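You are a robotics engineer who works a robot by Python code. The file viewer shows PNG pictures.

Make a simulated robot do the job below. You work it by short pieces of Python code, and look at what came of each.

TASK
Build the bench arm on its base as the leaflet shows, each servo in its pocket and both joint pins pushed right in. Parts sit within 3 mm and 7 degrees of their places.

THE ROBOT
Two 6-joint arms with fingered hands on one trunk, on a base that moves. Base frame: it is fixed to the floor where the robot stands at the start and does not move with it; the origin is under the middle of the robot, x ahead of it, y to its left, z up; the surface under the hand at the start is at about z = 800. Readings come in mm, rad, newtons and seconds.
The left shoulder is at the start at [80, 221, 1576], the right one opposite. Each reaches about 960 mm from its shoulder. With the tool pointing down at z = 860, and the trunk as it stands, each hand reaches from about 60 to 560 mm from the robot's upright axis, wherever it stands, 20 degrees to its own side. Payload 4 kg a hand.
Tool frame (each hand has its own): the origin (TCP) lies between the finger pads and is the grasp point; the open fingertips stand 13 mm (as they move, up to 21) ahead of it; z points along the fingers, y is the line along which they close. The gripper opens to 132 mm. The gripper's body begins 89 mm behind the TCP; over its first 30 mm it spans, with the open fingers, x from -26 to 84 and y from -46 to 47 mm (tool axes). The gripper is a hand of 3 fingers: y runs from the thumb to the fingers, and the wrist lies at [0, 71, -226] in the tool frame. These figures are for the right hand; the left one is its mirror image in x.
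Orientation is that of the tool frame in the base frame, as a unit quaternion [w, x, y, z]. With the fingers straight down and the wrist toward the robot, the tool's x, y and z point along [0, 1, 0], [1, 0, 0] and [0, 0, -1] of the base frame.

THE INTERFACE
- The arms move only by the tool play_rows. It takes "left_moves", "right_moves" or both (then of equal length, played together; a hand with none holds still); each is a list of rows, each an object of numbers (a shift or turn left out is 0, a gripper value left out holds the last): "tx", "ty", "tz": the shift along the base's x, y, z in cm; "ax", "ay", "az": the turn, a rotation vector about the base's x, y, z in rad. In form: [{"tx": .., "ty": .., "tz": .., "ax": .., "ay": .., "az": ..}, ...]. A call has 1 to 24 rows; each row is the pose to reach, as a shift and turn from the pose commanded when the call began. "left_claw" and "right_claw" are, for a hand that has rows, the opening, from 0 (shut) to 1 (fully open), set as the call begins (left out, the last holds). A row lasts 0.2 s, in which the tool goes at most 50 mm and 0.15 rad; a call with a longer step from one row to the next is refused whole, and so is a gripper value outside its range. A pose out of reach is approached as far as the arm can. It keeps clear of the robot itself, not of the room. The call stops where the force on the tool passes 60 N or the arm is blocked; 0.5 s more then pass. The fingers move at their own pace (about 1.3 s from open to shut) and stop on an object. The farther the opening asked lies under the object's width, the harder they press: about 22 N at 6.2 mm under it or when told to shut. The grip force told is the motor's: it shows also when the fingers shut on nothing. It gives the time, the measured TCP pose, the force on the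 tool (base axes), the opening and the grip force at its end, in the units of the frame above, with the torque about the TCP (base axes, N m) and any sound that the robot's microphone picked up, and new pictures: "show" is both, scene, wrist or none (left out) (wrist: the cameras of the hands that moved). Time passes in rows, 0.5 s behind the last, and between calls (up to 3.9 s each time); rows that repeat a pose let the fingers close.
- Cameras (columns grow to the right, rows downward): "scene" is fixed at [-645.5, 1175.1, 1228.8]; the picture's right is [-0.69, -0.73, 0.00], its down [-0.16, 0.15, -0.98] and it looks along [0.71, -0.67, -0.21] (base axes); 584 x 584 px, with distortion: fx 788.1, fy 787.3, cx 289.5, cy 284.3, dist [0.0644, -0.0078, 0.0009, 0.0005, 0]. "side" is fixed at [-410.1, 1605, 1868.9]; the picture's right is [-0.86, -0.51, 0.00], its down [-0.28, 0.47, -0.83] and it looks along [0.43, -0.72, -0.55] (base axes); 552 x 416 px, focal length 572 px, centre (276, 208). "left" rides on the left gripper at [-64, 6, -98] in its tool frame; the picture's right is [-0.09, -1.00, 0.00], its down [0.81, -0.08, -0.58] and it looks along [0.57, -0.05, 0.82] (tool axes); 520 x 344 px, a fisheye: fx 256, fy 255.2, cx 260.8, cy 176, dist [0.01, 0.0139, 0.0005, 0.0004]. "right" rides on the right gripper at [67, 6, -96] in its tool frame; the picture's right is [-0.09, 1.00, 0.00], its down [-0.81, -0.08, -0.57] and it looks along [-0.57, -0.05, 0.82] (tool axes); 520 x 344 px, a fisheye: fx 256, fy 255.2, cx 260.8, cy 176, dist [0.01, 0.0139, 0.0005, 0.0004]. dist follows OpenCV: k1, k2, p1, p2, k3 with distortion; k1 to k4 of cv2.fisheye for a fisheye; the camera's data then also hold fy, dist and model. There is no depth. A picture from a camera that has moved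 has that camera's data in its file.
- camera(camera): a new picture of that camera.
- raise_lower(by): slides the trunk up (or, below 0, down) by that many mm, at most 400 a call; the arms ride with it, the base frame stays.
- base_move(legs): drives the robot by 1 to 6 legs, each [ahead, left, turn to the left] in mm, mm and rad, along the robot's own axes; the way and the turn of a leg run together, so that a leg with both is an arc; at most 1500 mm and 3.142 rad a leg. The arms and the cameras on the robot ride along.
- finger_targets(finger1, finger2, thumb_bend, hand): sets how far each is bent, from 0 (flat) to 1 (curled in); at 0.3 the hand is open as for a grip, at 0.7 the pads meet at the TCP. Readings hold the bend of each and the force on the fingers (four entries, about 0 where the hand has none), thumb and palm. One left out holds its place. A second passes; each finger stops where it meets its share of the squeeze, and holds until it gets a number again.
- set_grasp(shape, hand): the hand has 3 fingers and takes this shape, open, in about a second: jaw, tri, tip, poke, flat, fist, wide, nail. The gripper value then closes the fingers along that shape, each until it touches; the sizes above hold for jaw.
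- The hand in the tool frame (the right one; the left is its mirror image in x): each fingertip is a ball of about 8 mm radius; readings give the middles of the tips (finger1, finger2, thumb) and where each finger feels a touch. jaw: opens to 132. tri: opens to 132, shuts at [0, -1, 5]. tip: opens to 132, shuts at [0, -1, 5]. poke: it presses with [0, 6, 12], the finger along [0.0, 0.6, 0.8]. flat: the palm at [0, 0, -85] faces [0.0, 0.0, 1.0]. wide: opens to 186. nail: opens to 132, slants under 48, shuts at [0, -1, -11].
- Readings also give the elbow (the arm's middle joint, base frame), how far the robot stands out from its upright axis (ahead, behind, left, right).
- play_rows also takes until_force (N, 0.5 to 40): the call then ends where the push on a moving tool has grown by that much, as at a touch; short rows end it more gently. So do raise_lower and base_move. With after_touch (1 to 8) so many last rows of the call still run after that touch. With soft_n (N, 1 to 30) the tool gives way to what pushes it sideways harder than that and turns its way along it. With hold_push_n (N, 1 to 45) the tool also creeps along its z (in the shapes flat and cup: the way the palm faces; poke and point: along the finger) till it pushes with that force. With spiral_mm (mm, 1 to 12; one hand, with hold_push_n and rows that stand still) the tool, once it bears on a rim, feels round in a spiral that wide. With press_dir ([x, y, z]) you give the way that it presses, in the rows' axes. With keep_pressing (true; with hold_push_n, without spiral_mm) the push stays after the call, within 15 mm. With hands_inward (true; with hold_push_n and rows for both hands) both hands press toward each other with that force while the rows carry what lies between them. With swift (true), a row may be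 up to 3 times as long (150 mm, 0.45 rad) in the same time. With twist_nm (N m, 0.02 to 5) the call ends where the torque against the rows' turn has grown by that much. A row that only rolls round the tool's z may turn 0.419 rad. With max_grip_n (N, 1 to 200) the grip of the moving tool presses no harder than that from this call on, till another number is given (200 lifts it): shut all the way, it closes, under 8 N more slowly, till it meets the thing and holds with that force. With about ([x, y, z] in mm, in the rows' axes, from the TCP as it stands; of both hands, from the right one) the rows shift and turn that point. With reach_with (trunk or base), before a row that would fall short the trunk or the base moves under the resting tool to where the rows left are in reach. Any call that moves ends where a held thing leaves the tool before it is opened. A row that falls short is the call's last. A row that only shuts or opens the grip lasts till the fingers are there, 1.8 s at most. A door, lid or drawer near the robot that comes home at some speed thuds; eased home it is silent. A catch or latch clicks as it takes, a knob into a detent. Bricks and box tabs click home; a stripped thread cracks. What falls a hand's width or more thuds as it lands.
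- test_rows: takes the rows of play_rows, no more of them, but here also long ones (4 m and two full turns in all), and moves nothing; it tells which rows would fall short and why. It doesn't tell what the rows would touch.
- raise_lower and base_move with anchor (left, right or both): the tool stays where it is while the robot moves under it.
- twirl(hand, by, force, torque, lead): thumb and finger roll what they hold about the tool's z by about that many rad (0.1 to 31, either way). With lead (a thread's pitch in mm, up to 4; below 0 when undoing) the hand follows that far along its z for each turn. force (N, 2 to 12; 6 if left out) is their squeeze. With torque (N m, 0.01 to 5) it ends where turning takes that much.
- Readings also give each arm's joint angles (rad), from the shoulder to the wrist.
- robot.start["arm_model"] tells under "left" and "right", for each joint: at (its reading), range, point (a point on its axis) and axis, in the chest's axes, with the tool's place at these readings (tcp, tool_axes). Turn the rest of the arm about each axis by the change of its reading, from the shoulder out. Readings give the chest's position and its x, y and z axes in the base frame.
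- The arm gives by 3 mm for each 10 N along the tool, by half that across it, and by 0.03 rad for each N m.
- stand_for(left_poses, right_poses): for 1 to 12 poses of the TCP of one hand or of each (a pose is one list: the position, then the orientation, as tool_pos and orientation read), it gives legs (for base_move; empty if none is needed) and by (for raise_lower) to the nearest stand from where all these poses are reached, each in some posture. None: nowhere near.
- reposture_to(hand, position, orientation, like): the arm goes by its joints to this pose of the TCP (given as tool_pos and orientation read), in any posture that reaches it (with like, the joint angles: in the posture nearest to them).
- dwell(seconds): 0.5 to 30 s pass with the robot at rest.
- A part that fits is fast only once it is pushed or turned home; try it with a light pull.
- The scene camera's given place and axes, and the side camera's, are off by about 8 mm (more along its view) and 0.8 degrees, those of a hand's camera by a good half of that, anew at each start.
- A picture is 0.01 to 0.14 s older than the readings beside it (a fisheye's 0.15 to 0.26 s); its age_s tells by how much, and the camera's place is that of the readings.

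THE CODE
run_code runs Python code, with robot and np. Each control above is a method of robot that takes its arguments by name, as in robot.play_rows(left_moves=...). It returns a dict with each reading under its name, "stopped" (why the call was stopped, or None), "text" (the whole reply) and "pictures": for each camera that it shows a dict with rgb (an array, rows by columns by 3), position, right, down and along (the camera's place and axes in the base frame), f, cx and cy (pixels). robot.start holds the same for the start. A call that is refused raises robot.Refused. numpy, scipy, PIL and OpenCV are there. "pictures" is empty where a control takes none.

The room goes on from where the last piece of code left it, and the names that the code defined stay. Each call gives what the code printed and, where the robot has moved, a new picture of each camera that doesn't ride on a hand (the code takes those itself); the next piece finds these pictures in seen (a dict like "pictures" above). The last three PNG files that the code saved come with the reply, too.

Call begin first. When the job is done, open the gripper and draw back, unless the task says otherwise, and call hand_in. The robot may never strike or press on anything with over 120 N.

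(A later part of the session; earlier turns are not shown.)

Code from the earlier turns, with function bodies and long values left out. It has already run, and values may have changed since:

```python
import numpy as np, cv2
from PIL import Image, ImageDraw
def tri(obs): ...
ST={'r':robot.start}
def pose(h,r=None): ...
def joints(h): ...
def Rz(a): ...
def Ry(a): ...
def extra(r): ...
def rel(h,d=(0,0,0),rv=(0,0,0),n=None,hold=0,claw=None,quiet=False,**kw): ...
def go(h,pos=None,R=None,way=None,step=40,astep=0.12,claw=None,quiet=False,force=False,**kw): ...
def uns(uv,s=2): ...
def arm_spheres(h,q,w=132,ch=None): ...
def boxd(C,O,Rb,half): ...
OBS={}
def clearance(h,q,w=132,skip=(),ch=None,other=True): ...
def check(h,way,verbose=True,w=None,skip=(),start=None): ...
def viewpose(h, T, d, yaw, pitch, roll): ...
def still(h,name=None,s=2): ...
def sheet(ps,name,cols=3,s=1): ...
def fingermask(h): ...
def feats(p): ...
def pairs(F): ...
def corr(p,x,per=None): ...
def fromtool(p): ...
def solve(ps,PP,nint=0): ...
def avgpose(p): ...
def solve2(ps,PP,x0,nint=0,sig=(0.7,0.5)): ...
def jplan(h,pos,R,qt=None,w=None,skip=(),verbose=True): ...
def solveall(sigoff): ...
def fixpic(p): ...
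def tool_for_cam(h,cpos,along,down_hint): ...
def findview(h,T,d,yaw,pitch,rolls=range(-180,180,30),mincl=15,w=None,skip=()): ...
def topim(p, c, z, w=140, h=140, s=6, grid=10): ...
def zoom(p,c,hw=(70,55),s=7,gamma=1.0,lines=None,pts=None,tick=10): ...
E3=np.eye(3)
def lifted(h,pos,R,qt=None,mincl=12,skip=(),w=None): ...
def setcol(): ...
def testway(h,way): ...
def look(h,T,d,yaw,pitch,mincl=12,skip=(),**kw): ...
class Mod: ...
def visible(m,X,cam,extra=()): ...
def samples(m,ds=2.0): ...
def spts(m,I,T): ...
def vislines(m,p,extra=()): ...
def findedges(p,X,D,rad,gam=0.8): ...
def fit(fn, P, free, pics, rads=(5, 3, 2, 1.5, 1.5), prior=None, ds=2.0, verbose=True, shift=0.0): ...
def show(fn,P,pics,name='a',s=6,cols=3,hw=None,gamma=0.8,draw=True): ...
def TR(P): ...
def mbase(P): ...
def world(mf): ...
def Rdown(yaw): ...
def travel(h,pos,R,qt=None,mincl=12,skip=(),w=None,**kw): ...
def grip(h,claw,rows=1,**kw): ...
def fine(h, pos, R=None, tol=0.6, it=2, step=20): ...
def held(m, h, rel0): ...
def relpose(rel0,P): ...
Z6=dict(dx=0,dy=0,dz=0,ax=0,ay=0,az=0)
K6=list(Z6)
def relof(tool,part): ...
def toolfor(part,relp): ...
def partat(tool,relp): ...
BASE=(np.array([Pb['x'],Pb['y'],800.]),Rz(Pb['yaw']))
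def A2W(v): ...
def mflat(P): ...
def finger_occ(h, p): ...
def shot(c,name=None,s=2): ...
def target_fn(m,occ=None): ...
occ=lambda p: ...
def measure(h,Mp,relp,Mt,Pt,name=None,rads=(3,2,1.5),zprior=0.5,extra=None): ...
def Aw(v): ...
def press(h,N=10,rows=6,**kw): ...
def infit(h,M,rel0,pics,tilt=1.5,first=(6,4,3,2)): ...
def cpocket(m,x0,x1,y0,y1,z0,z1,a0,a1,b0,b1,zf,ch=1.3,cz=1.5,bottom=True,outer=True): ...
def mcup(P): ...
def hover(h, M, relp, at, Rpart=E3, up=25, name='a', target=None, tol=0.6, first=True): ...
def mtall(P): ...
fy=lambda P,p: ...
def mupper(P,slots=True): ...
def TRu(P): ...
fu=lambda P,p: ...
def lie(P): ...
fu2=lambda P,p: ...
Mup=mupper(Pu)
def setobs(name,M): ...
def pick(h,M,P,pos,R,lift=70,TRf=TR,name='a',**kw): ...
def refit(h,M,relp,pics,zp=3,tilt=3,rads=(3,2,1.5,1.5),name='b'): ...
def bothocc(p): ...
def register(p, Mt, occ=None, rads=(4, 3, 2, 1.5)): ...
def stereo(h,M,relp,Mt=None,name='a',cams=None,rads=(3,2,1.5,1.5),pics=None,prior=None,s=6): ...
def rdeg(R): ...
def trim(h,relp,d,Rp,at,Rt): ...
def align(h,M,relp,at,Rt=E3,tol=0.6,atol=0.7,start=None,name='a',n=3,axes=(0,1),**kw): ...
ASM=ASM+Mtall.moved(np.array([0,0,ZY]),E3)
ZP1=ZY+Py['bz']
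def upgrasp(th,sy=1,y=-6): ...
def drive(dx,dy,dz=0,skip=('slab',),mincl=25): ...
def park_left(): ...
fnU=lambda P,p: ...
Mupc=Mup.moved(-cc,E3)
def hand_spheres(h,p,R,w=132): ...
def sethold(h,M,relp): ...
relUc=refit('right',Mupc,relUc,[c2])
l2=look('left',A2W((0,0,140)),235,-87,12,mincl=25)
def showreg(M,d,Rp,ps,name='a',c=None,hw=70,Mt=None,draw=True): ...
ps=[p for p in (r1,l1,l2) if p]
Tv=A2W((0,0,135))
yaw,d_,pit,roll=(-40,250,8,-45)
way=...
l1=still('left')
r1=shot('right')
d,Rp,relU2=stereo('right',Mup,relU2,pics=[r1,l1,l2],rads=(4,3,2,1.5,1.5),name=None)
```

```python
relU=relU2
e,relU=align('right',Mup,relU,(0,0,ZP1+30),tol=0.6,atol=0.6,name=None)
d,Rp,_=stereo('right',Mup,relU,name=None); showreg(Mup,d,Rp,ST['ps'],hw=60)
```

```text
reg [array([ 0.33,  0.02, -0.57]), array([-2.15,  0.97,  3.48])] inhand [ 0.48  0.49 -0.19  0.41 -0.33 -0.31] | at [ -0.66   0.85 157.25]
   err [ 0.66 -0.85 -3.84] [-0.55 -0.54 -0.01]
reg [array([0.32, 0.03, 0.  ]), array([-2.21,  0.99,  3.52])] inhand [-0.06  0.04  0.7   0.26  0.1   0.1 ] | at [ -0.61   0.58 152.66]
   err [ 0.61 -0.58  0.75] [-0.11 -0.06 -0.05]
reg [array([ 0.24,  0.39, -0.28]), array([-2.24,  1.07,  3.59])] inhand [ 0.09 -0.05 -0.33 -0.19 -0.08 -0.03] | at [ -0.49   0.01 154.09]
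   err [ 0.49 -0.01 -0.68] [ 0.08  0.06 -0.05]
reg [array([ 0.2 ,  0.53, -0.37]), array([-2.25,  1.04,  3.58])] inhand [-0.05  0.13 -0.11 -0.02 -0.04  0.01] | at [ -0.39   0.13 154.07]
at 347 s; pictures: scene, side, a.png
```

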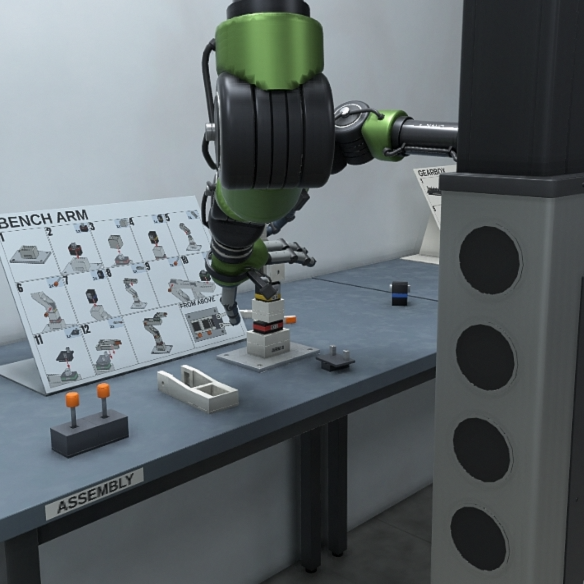

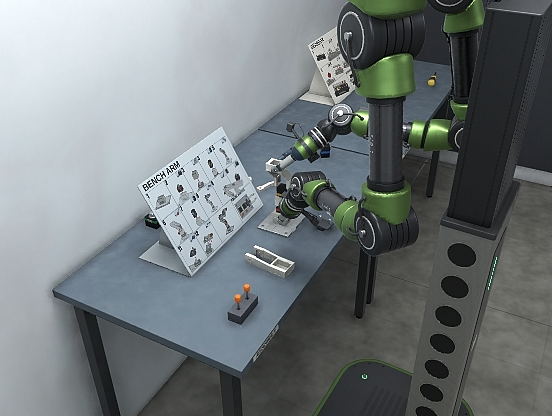

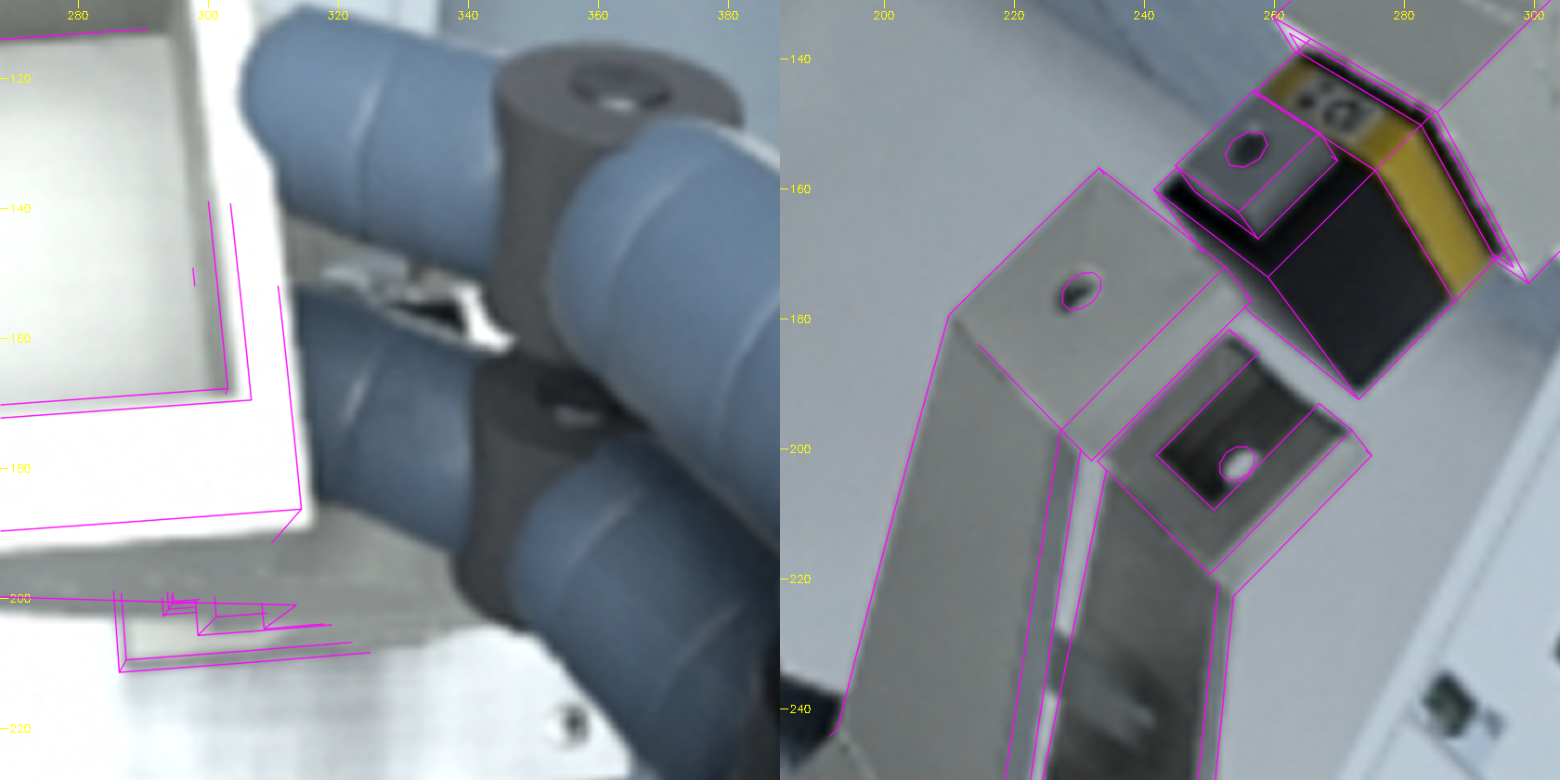

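```python
rel('right',Aw((0.9,0.7,-2)),quiet=True)
r=rel('right',Aw((0,0,-32)),n=16,until_force=4)
d,Rp,_=stereo('right',Mup,relU,name=None); print(rdeg(Rp),ST['r']['right_mean force'],ST['r']['right_wrist_torque']); showreg(Mup,d,Rp,ST['ps'],hw=60)
```

```text
right p [ 349.5  330.3 1000.8] z [ 0.72  0.03 -0.69] y [ 0.05 -1.    0.  ] F [-0.3, -0.1, 3.6] T [-0.05, -0.05, -0.01] w 33.9 gf 22.5 q [-0.176, -0.365, 0.0, 1.897, -2.299, 0.859, -2.094] stop None
  >> right joints allow a turn about the tool's z of: [0.873, -1.047]
reg [array([ 0.6 , -0.23, -0.08]), array([-2.08,  1.3 ,  3.14])] inhand [-0.19 -1.48  0.92 -0.22 -0.09 -0.84] | at [ -0.1   -0.76 121.82]
[-0.16 -0.29 -0.72] [-0.32, 0.68, 3.67] [-0.13, -0.02, 0.01]
at 352 s; pictures: scene, side, a.png
```

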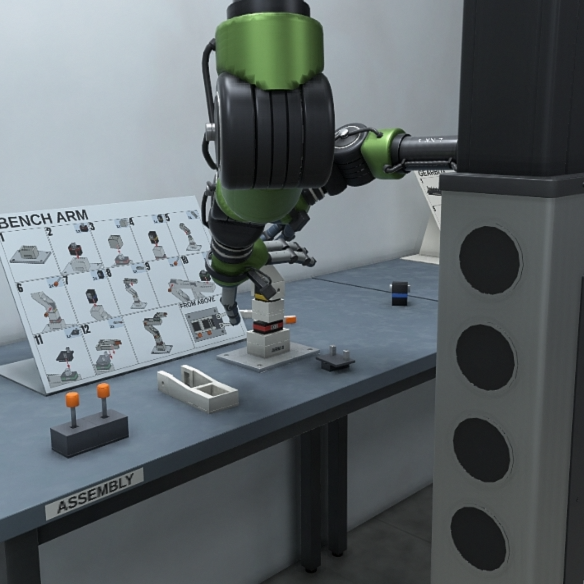

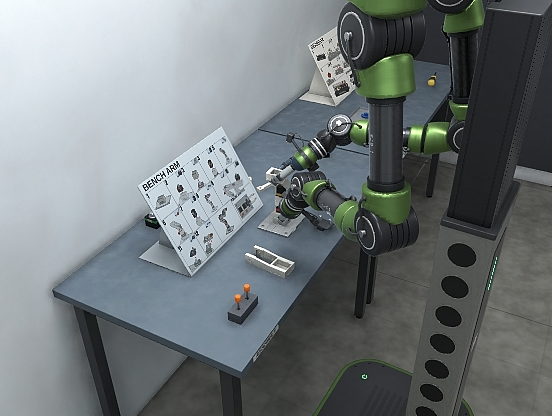

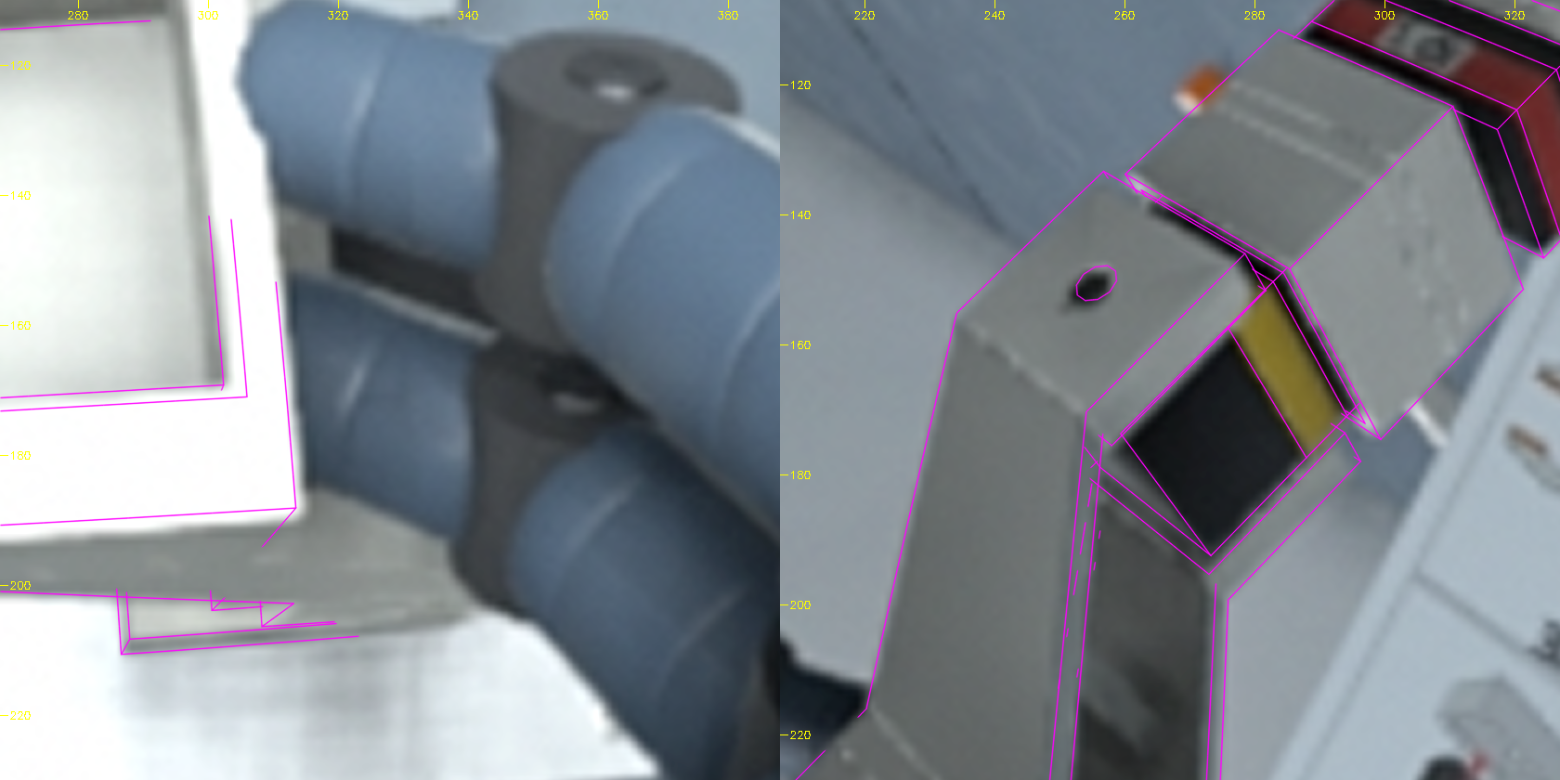

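```python
press('right',8,press_dir=[0,0,-1])
d,Rp,_=stereo('right',Mup,relU,name=None); print(rdeg(Rp),ST['r']['right_mean force'],ST['r']['right_wrist_torque']); showreg(Mup,d,Rp,ST['ps'][1:],hw=40,draw=False)
```

```text
right p [ 349.4  330.5 1000.3] z [ 0.72  0.04 -0.69] y [ 0.05 -1.    0.  ] F [-0.9, 1.5, 7.9] T [-0.07, -0.01, 0.03] w 34.4 gf 21.5 q [-0.176, -0.365, 0.0, 1.894, -2.295, 0.857, -2.103] stop None
  mean [0.0, 1.59, 6.2]
  >> right joints allow a turn about the tool's z of: [0.873, -1.047]
reg [array([-0.39,  0.11, -0.01]), array([-2.54,  1.27,  3.04])] inhand [ 1.12  0.24  1.52  0.68 -1.26 -0.7 ] | at [  1.15   1.21 122.67]
[ 0.91 -1.41 -0.49] [-0.39, 1.51, 7.19] [-0.06, -0.06, 0.07]
at 354 s; pictures: scene, side, a.png
```

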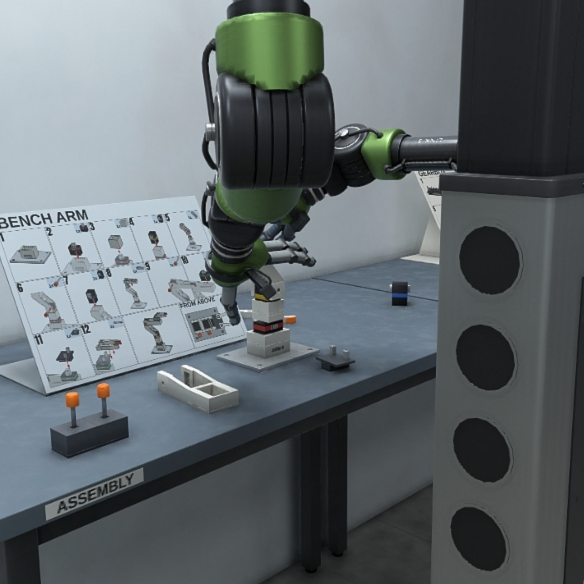

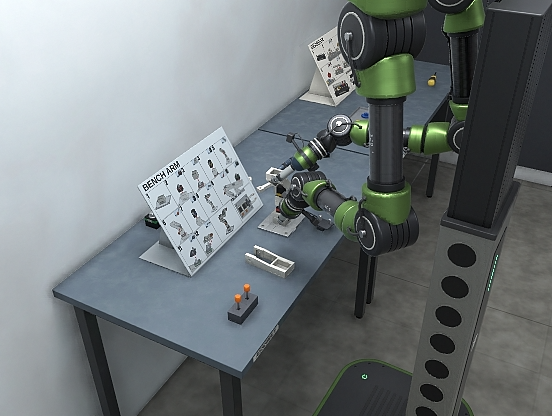

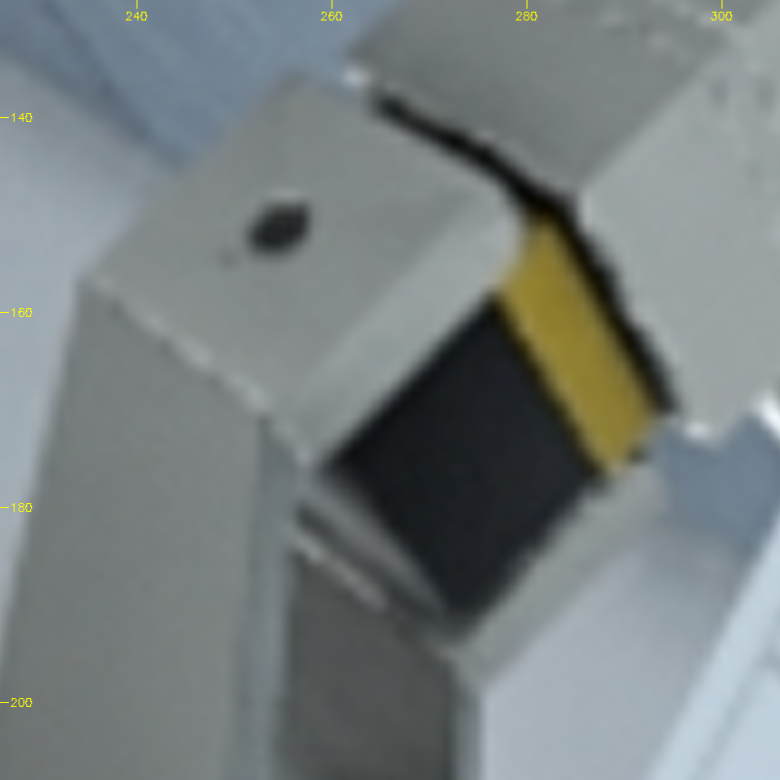

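```python
for k in range(3):
    r=rel('right',(0,0,1.5),n=2,hold=3,quiet=True); print(pose('right')[0],r['right_mean force'],r['right_wrist_torque']); extra(r)
    if r['right_mean force'][2]<-4: break
d,Rp,_=stereo('right',Mup,relU,name=None); print(rdeg(Rp)); showreg(Mup,d,Rp,ST['ps'][1:],c=(0,0,ZP1),hw=40,draw=False)
```

```text
[ 349.3  330.3 1000.6] [-0.06, 1.08, 4.53] [-0.06, -0.02, 0.04]
  >> right joints allow a turn about the tool's z of: [0.873, -1.047]
[ 349.2  329.8 1000.9] [0.38, 1.06, 2.3] [-0.06, -0.04, 0.04]
  >> right joints allow a turn about the tool's z of: [0.873, -1.047]
[ 350.8  328.2 1001.3] [-0.61, 0.23, 0.35] [0.02, -0.02, 0.01]
  >> right joints allow a turn about the tool's z of: [0.873, -1.047]
reg [array([ 0.3 , -0.15, -0.09]), array([-2.38,  1.38,  3.28])] inhand [-0.32 -1.44  0.73 -0.32 -0.03 -0.64] | at [  0.34  -0.3  121.95]
[-0.45 -0.05 -0.5 ]
at 358 s; pictures: scene, side, a.png
```

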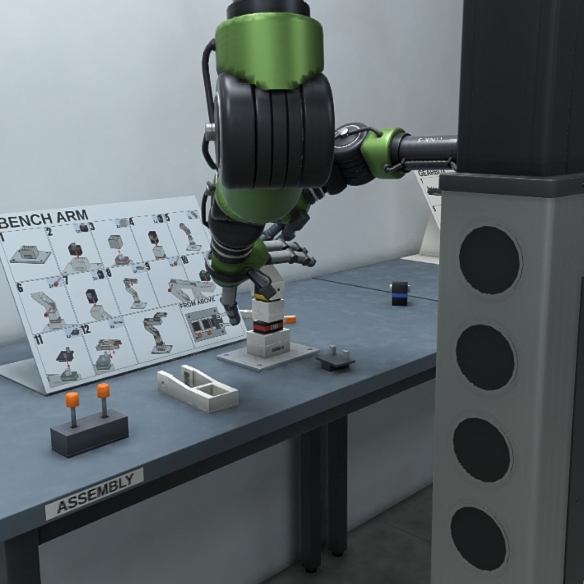

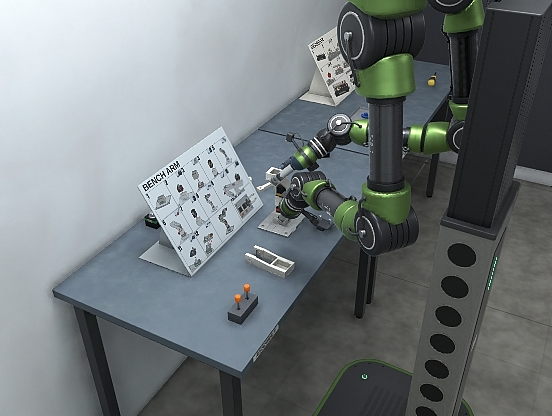

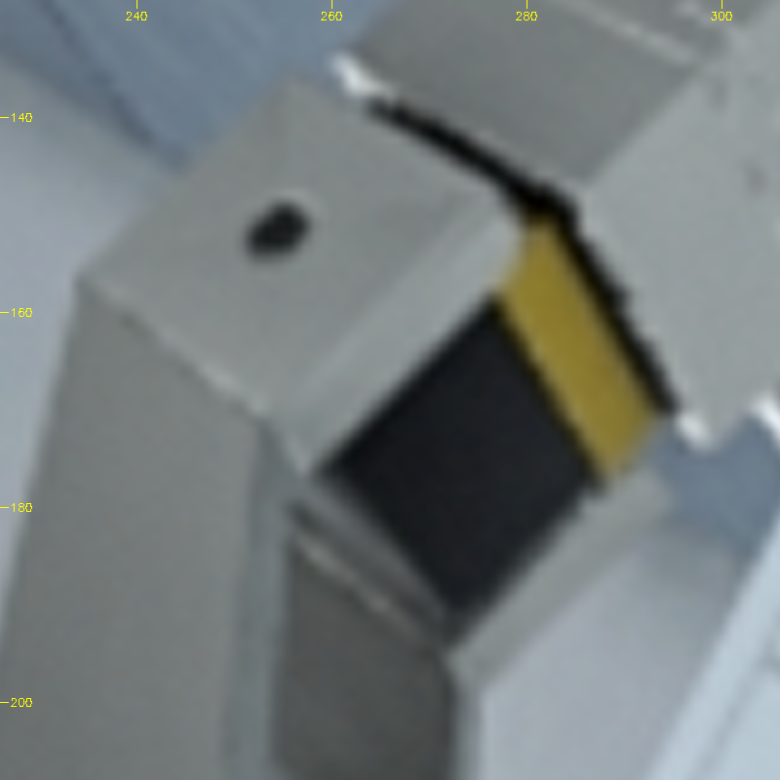

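```python
for k in range(3):
    r=rel('right',(0,0,1.5),n=2,hold=3,quiet=True); print(pose('right')[0],r['right_mean force'],r['right_wrist_torque']); extra(r)
    if r['right_mean force'][2]<-3.5: break
d,Rp,_=stereo('right',Mup,relU,name=None); print(rdeg(Rp)); showreg(Mup,d,Rp,ST['ps'][1:],c=(0,0,ZP1),hw=40,draw=False)
```

```text
[ 348.8  328.5 1002.7] [0.17, -0.56, -0.47] [0.01, 0.01, 0.01]
  >> right joints allow a turn about the tool's z of: [0.873, -1.047]
[ 350.   328.4 1003.9] [0.19, -0.44, -0.95] [-0.03, -0.02, 0.02]
  >> right joints allow a turn about the tool's z of: [0.873, -1.047]
[ 349.7  328.  1006.3] [-0.06, -0.24, -0.91] [0.02, 0.02, 0.03]
  >> right joints allow a turn about the tool's z of: [0.873, -1.047]
reg [array([-0.25, -0.43, -0.14]), array([-2.35,  0.79,  2.72])] inhand [ 0.99  0.5   0.8   0.66 -1.04 -0.41] | at [  1.73   1.88 127.87]
[ 0.59 -1.08 -0.24]
at 361 s; pictures: scene, side, a.png
```

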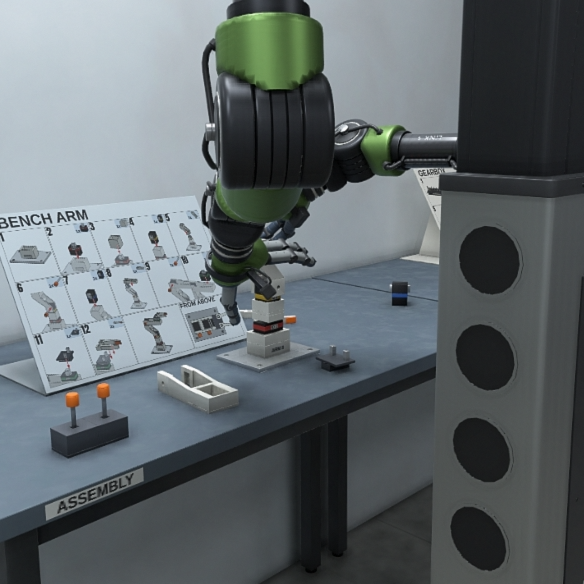

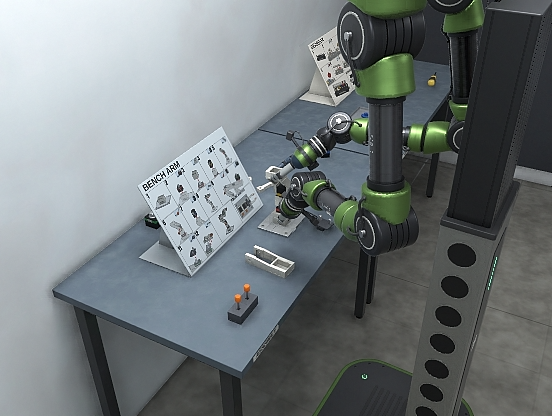

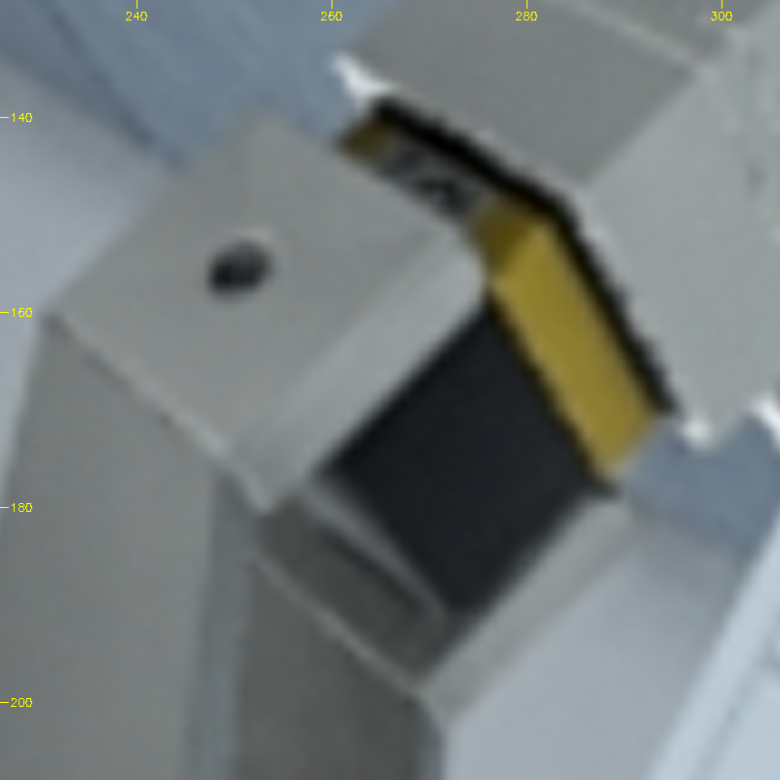

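```python
r=rel('right',(0,0,-8),n=6,until_force=3)
for N in (11,14):
    r=press('right',N,rows=10,press_dir=[0,0,-1])
    if 'snap' in r['text']: break
d,Rp,_=stereo('right',Mup,relU,name=None); print(rdeg(Rp)); showreg(Mup,d,Rp,ST['ps'][1:],c=(0,0,ZP1),hw=40,draw=False)
```

```text
right p [ 350.6  328.8 1001. ] z [ 0.72  0.04 -0.69] y [ 0.05 -1.   -0.  ] F [-0.6, 0.8, 1.1] T [-0.03, -0.02, 0.04] w 34.1 gf 22.3 q [-0.176, -0.363, 0.0, 1.899, -2.3, 0.864, -2.093] stop stopped in row 6 (right hand): the force on the tool changed by as much as was asked; the commanded pose now lies on the row's line, as far along as the tool got
  >> right joints allow a turn about the tool's z of: [0.873, -1.047]
  >> stopped in row 6 (right hand): the force on the tool changed by as much as was asked; the commanded pose now lies on the row's line, as far along as the tool got
right p [ 349.5  330.1 1000.7] z [ 0.73  0.03 -0.69] y [ 0.05 -1.    0.  ] F [-1.0, 1.4, 9.7] T [-0.02, -0.07, 0.06] w 34.4 gf 22.6 q [-0.178, -0.363, 0.0, 1.888, -2.292, 0.852, -2.108] stop None
  mean [-0.5, 1.73, 9.22]
  >> right joints allow a turn about the tool's z of: [0.873, -1.047]
right p [ 349.6  330.3 1000.4] z [ 0.73  0.03 -0.69] y [ 0.05 -1.    0.  ] F [-1.2, 1.3, 12.3] T [-0.05, -0.04, 0.06] w 34.4 gf 22.2 q [-0.178, -0.363, 0.0, 1.887, -2.29, 0.85, -2.112] stop None
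  mean [-0.81, 1.72, 12.85]
  >> right joints allow a turn about the tool's z of: [0.873, -1.047]
reg [array([-0.04,  0.16, -0.09]), array([-1.99,  1.14,  2.23])] inhand [ 0.61 -1.22  1.67 -0.22 -0.91 -0.77] | at [  0.03   0.38 122.17]
[ 0.37 -1.09 -0.57]
at 368 s; pictures: scene, side, a.png
```

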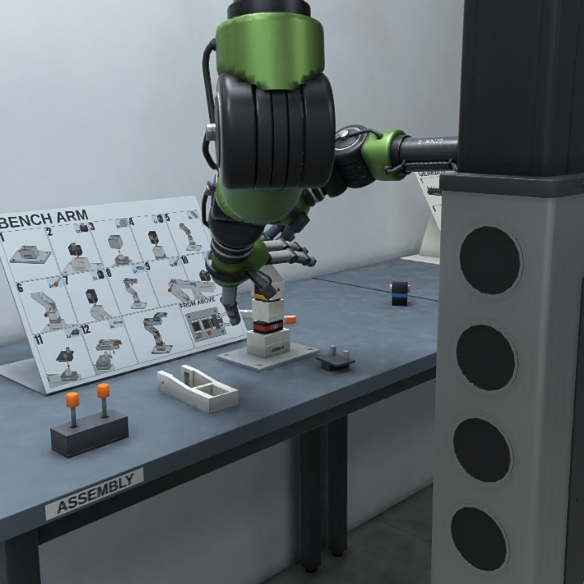

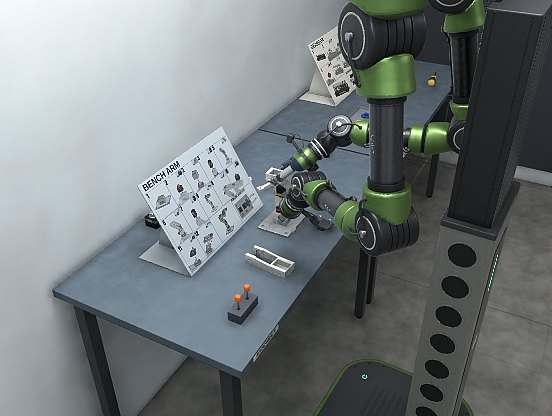

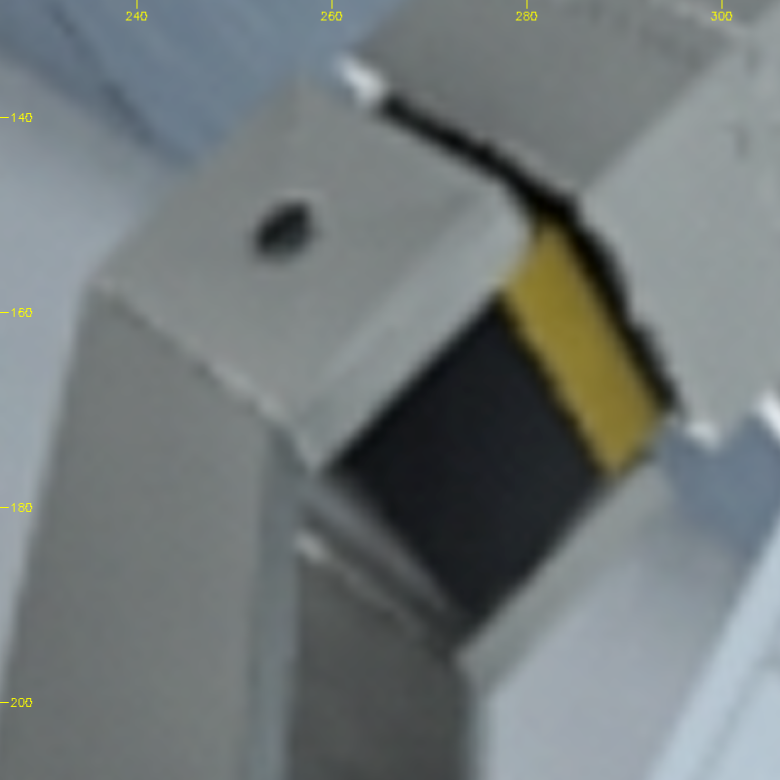

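```python
press('right',2,rows=8,press_dir=[0,0,-1])
rA=still('right'); 
grip('right',0.42,5)
rB=still('right'); lB=shot('left')
for p in (rA,rB):
    D=fit(lambda P,q: held(Mupc,'right',relUc)(P,q)+finger_occ('right',q),Z6,K6,[p],rads=(8,6,4,3,2,1.5),prior=dict(dx=5,dy=5,dz=5,ax=3,ay=3,az=3))
    pw=partat(p['tool'],relpose(relUc,D)); print(BASE[1].T@(pw[0]-BASE[0]),rdeg(BASE[1].T@pw[1]))
sheet([rA,rB,lB],'a',2,1.5)
```

```text
right p [ 348.7  329.  1000.7] z [ 0.72  0.03 -0.69] y [ 0.05 -1.    0.  ] F [-0.5, 1.4, 1.6] T [-0.04, -0.06, 0.02] w 34.4 gf 21.8 q [-0.175, -0.363, 0.0, 1.895, -2.297, 0.862, -2.096] stop None
  mean [-0.33, 0.82, 4.91]
  >> right joints allow a turn about the tool's z of: [0.873, -1.047]
right p [ 349.1  328.7 1000.2] z [ 0.72  0.03 -0.69] y [ 0.05 -1.    0.  ] F [-0.4, -0.1, -0.5] T [-0.01, 0.0, 0.0] w 55.8 gf 0.0 q [-0.175, -0.363, 0.0, 1.894, -2.297, 0.86, -2.096] stop None
  tips [[11.7, 35.6, 4.8], [-11.6, 34.9, 5.5], [-0.5, -37.2, 4.2]] ff [0.0, 0.0, 0.0, 0.0, 0.0, 0.0]
  >> right joints allow a turn about the tool's z of: [0.873, -1.047]
dx=-0.63(0.1) dy=-0.05(0.1) dz=0.36(0.2) ax=0.75(0.2) ay=-0.64(0.3) az=-0.27(0.2) | n 211 med 0.24
[-44.35  -1.99 198.65] [ 0.22 -1.16 -0.26]
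dx=-1.21(0.1) dy=0.16(0.1) dz=0.24(0.2) ax=-0.12(0.2) ay=-0.39(0.2) az=-0.05(0.2) | n 298 med 0.26
[-45.04   0.05 198.22] [-0.72 -0.89 -0.12]
at 373 s; pictures: scene, side, a.png
```

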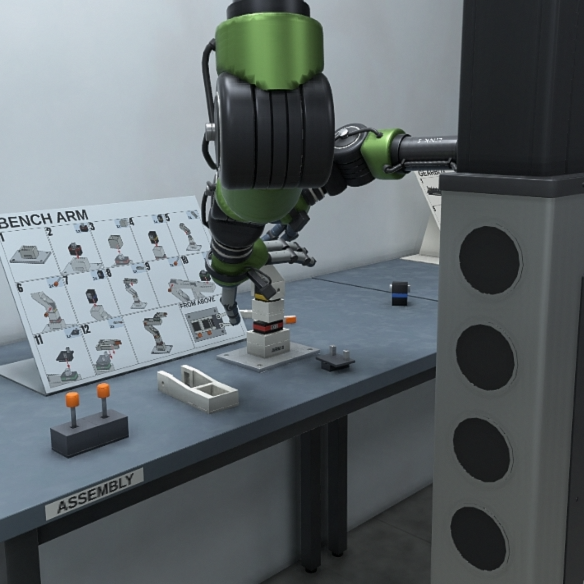

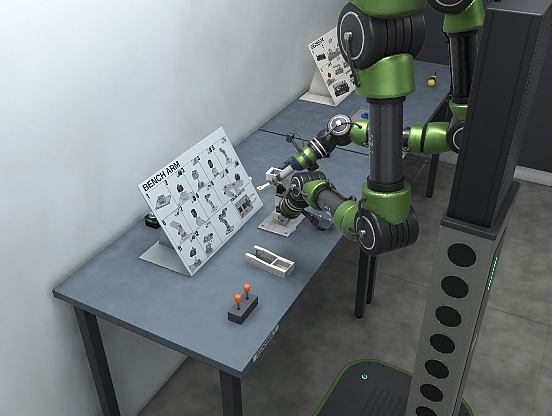

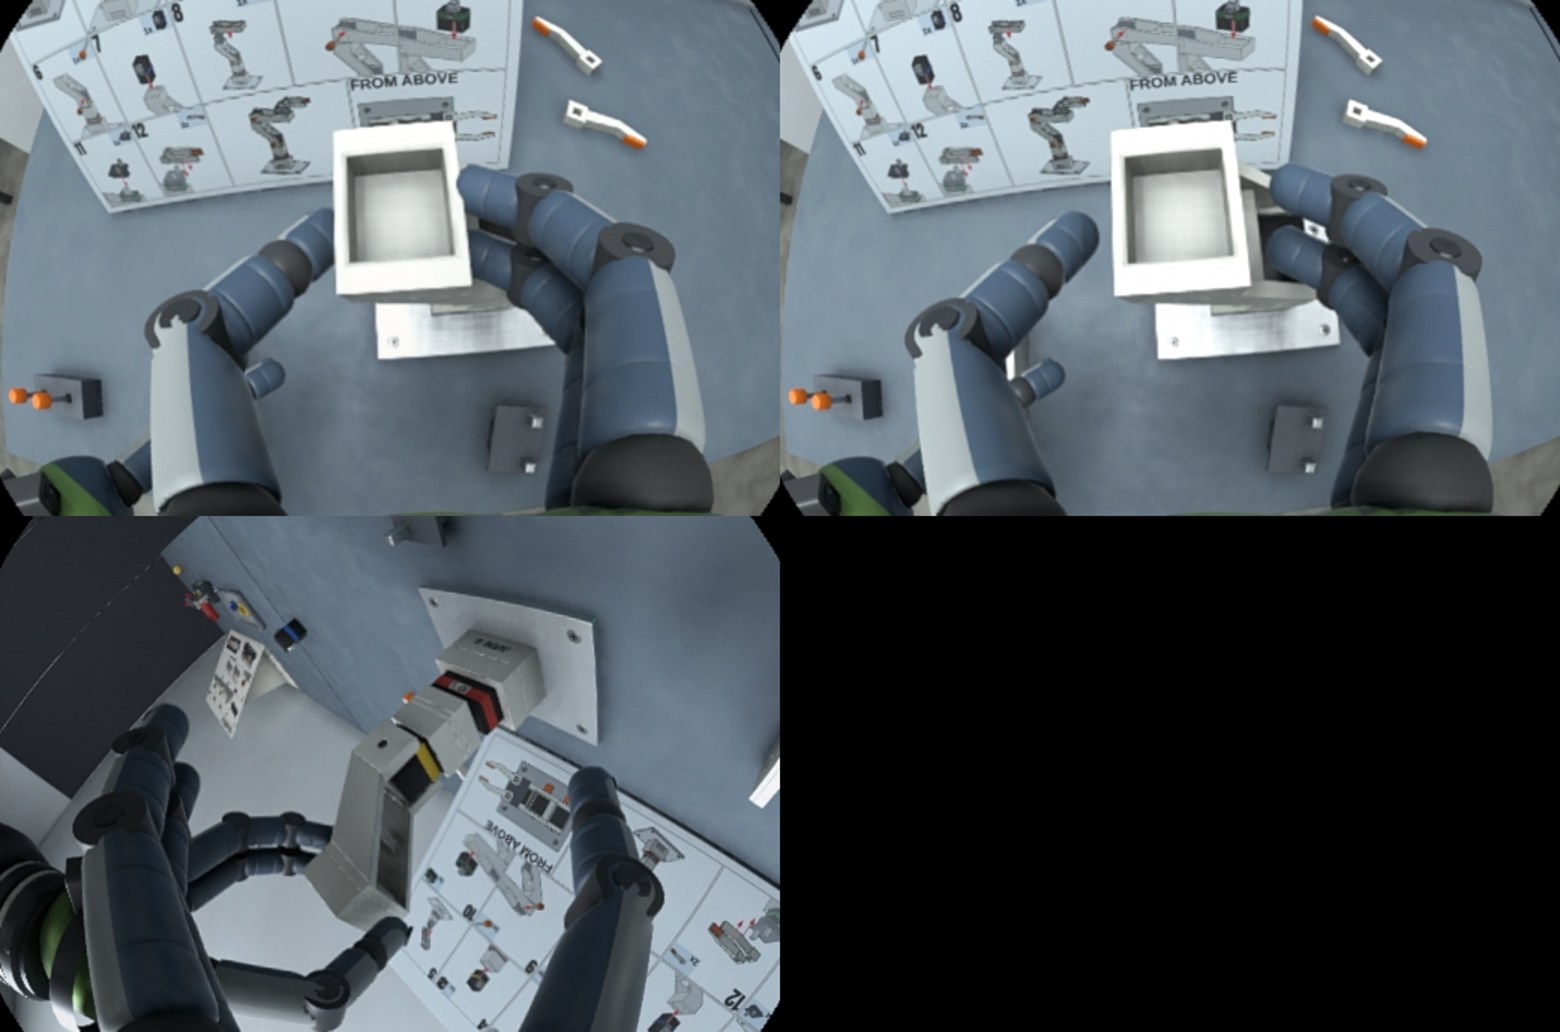

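```python
sethold('right',None,None)
rel('right',Aw((0,-5,55)),n=5)
ZP1=123.2
ASM=ASM+Mup.moved(np.array([0,0,ZP1]),E3)
OBS['fork']=(A2W((0,0,ZP1)),BASE[1],(16.5,26.2,15.5)); OBS['box']=(A2W((-45,0,ZP1+75)),BASE[1],(19.3,26.2,12.2)); OBS['strut']=(A2W((-22.5,0,ZP1+39)),BASE[1]@Ry(-43.5),(14,26.2,42))
go('right',way=[(np.array([410,240,1075.]),pose('right')[1]),(np.array([400,120,1040.]),pose('right')[1])],step=30)
go('left',way=[viewpose('left',Tv,330,-50,15,-40)],step=30)
PS=[]
for yaw,pitch in ((-20,60),(0,88),(60,50),(-60,40)):
    a=look('left',(240,700,840),210,yaw,pitch,mincl=15)
    if a: PS.append(a); print(joints('left'))
sheet(PS,'a',2,1.5)
```

```text
right p [ 345.4  329.6 1054.1] z [ 0.72  0.03 -0.69] y [ 0.05 -1.   -0.  ] F [-0.9, 0.2, -0.4] T [0.05, 0.0, -0.02] w 55.8 gf 0.0 q [-0.178, -0.387, 0.0, 2.072, -2.384, 0.965, -1.955] stop None
  >> right joints allow a turn about the tool's z of: [0.873, -1.047]
right p [ 400.1  119.2 1040.5] z [ 0.72  0.04 -0.69] y [ 0.05 -1.   -0.  ] F [0.3, 0.3, -0.3] T [0.02, 0.01, 0.02] w 55.8 gf 0.1 q [0.525, -0.127, 0.0, 1.815, -2.14, 1.518, -2.417] stop None
  >> right joints allow a turn about the tool's z of: [1.92, -0.873]
left p [229.1 439.9 991.6] z [ 0.15 -0.76 -0.64] y [-0.57 -0.59  0.57] F [0.3, 0.6, 0.0] T [0.0, 0.01, 0.0] w 132.0 gf 0.0 q [-0.375, -0.435, 0.0, 1.995, 0.014, -1.014, -1.534] stop None
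  >> left joints allow a turn about the tool's z of: [0.698, -5.061]
[-0.22 -0.51  0.    1.87 -0.96 -1.02 -1.92]
[-0.34 -0.4   0.    1.81 -0.81 -0.95 -2.78]
[-1.04 -0.32  0.    1.27 -1.48 -1.26 -2.47]
no view (240, 700, 840) -60 40
at 390 s; pictures: scene, side, a.png
```

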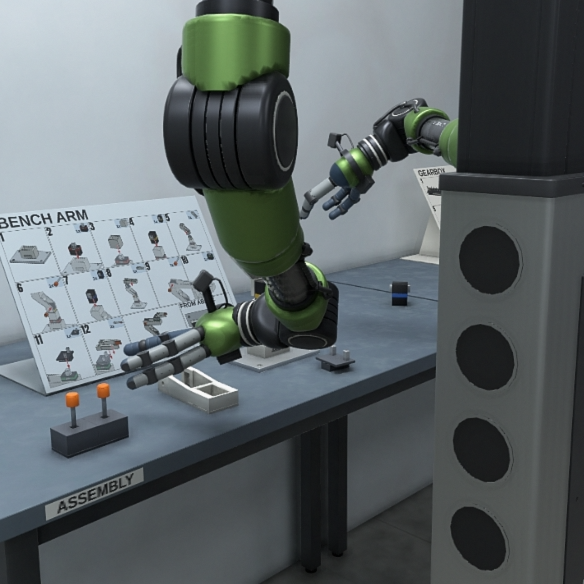

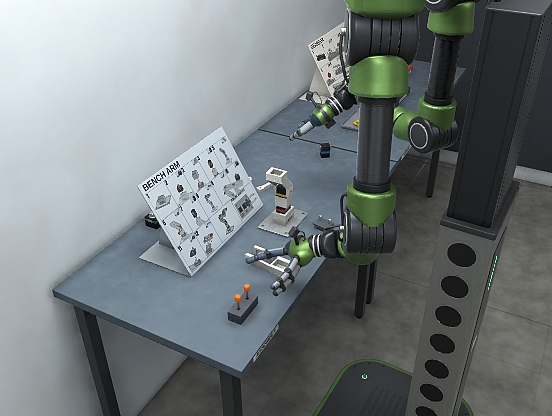

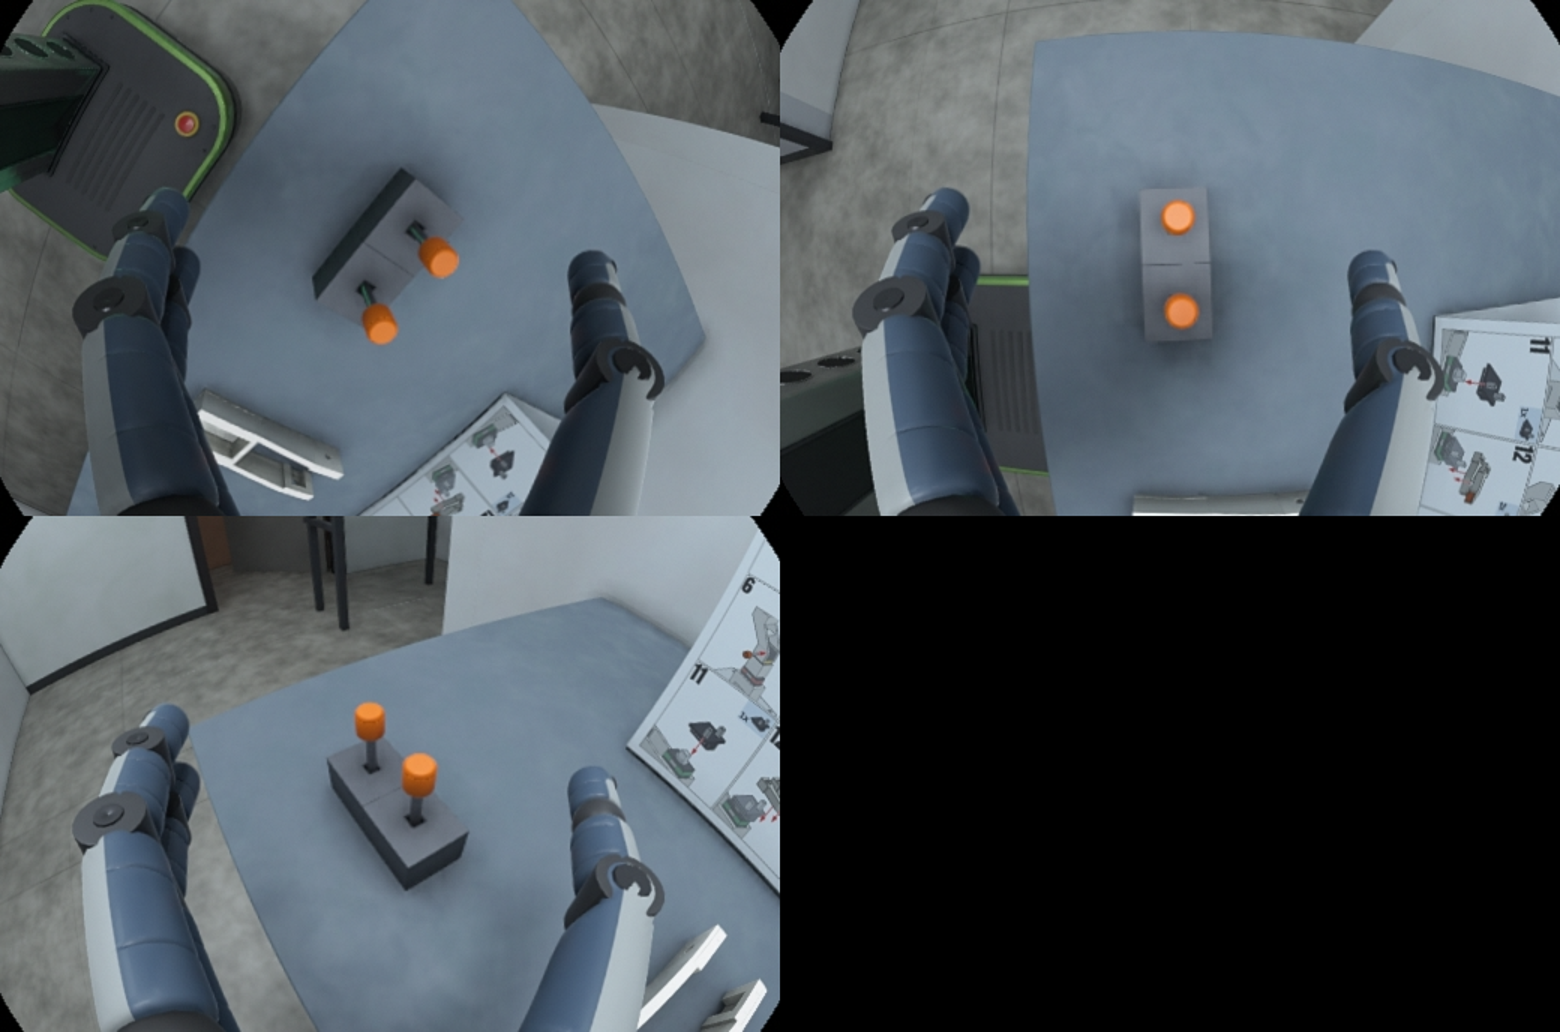

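```python
def cyl(m,c,r,z0,z1,cam,ends=(True,True),n=16):
    # cylinder about local z through c; cam in local coordinates
    v=np.array(cam,float)[:2]-c; D=np.linalg.norm(v); a0=np.arctan2(v[1],v[0]); da=np.arccos(min(1,r/max(D,r+1e-3)))
    for s in (1,-1):
        a=a0+s*da; q=c+r*np.array([np.cos(a),np.sin(a)]); m.edge((*q,z0),(*q,z1))
    for z,e in zip((z0,z1),ends):
        if e:
            t=a0+np.arange(n)*2*np.pi/n; m.loop(np.c_[c[0]+r*np.cos(t),c[1]+r*np.sin(t),np.full(n,z)])
    for a in (0,30,60):
        m.B.append((np.array([c[0],c[1],(z0+z1)/2]),Rz(a+np.degrees(a0)+45),np.array([r*0.707,r*0.707,abs(z1-z0)/2])))
def mpin(P,cam):
    m=Mod(); o=np.zeros(2); cyl(m,o,P['R'],P['c'],P['H']-P['c'],cam,ends=(True,True)); 
    t=np.arange(16)*2*np.pi/16; m.loop(np.c_[(P['R']-P['c'])*np.cos(t),(P['R']-P['c'])*np.sin(t),np.full(16,P['H'])])
    cyl(m,o,P['r'],-P['L'],0,cam,ends=(P['L']>40,False),n=8); return m
def pinw(P,t,R,p): return mpin(P,R.T@(np.array(p['position'])-t)).moved(t,R)
for uvs in ([(442,262),(1179,216),(370,713)],[(382,329),(1182,312),(420,767)]):
    print(tri([(PS[0],uns(uvs[0],1.5)),(PS[1],uns((uvs[1][0]-780,uvs[1][1]),1.5)),(PS[2],uns((uvs[2][0],uvs[2][1]-516),1.5))]))
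print(tri([(PS[0],uns((415,231),1.5)),(PS[2],uns((372,767-516),1.5))]),tri([(PS[0],uns((366,289),1.5)),(PS[2],uns((416,821-516),1.5))]))
Image.fromarray(np.hstack([zoom(PS[2],(263,180),(50,62),7),zoom(PS[0],(265,180),(55,62),7)])).save('a.png')
```

```text
(array([240.51, 722.87, 872.24]), [0.7048023986256022, 0.4844054774739898, 0.24832632544330815])
(array([242.31, 678.2 , 871.9 ]), [0.46430856939211246, 0.4101744006303537, 0.39550939274028896])
(array([240.13, 722.21, 831.37]), [0.14188137812937532, 0.13251679235470523]) (array([243.07, 677.67, 829.15]), [0.3886343577441941, 0.4204910074923391])
at 390 s; pictures: a.png
```

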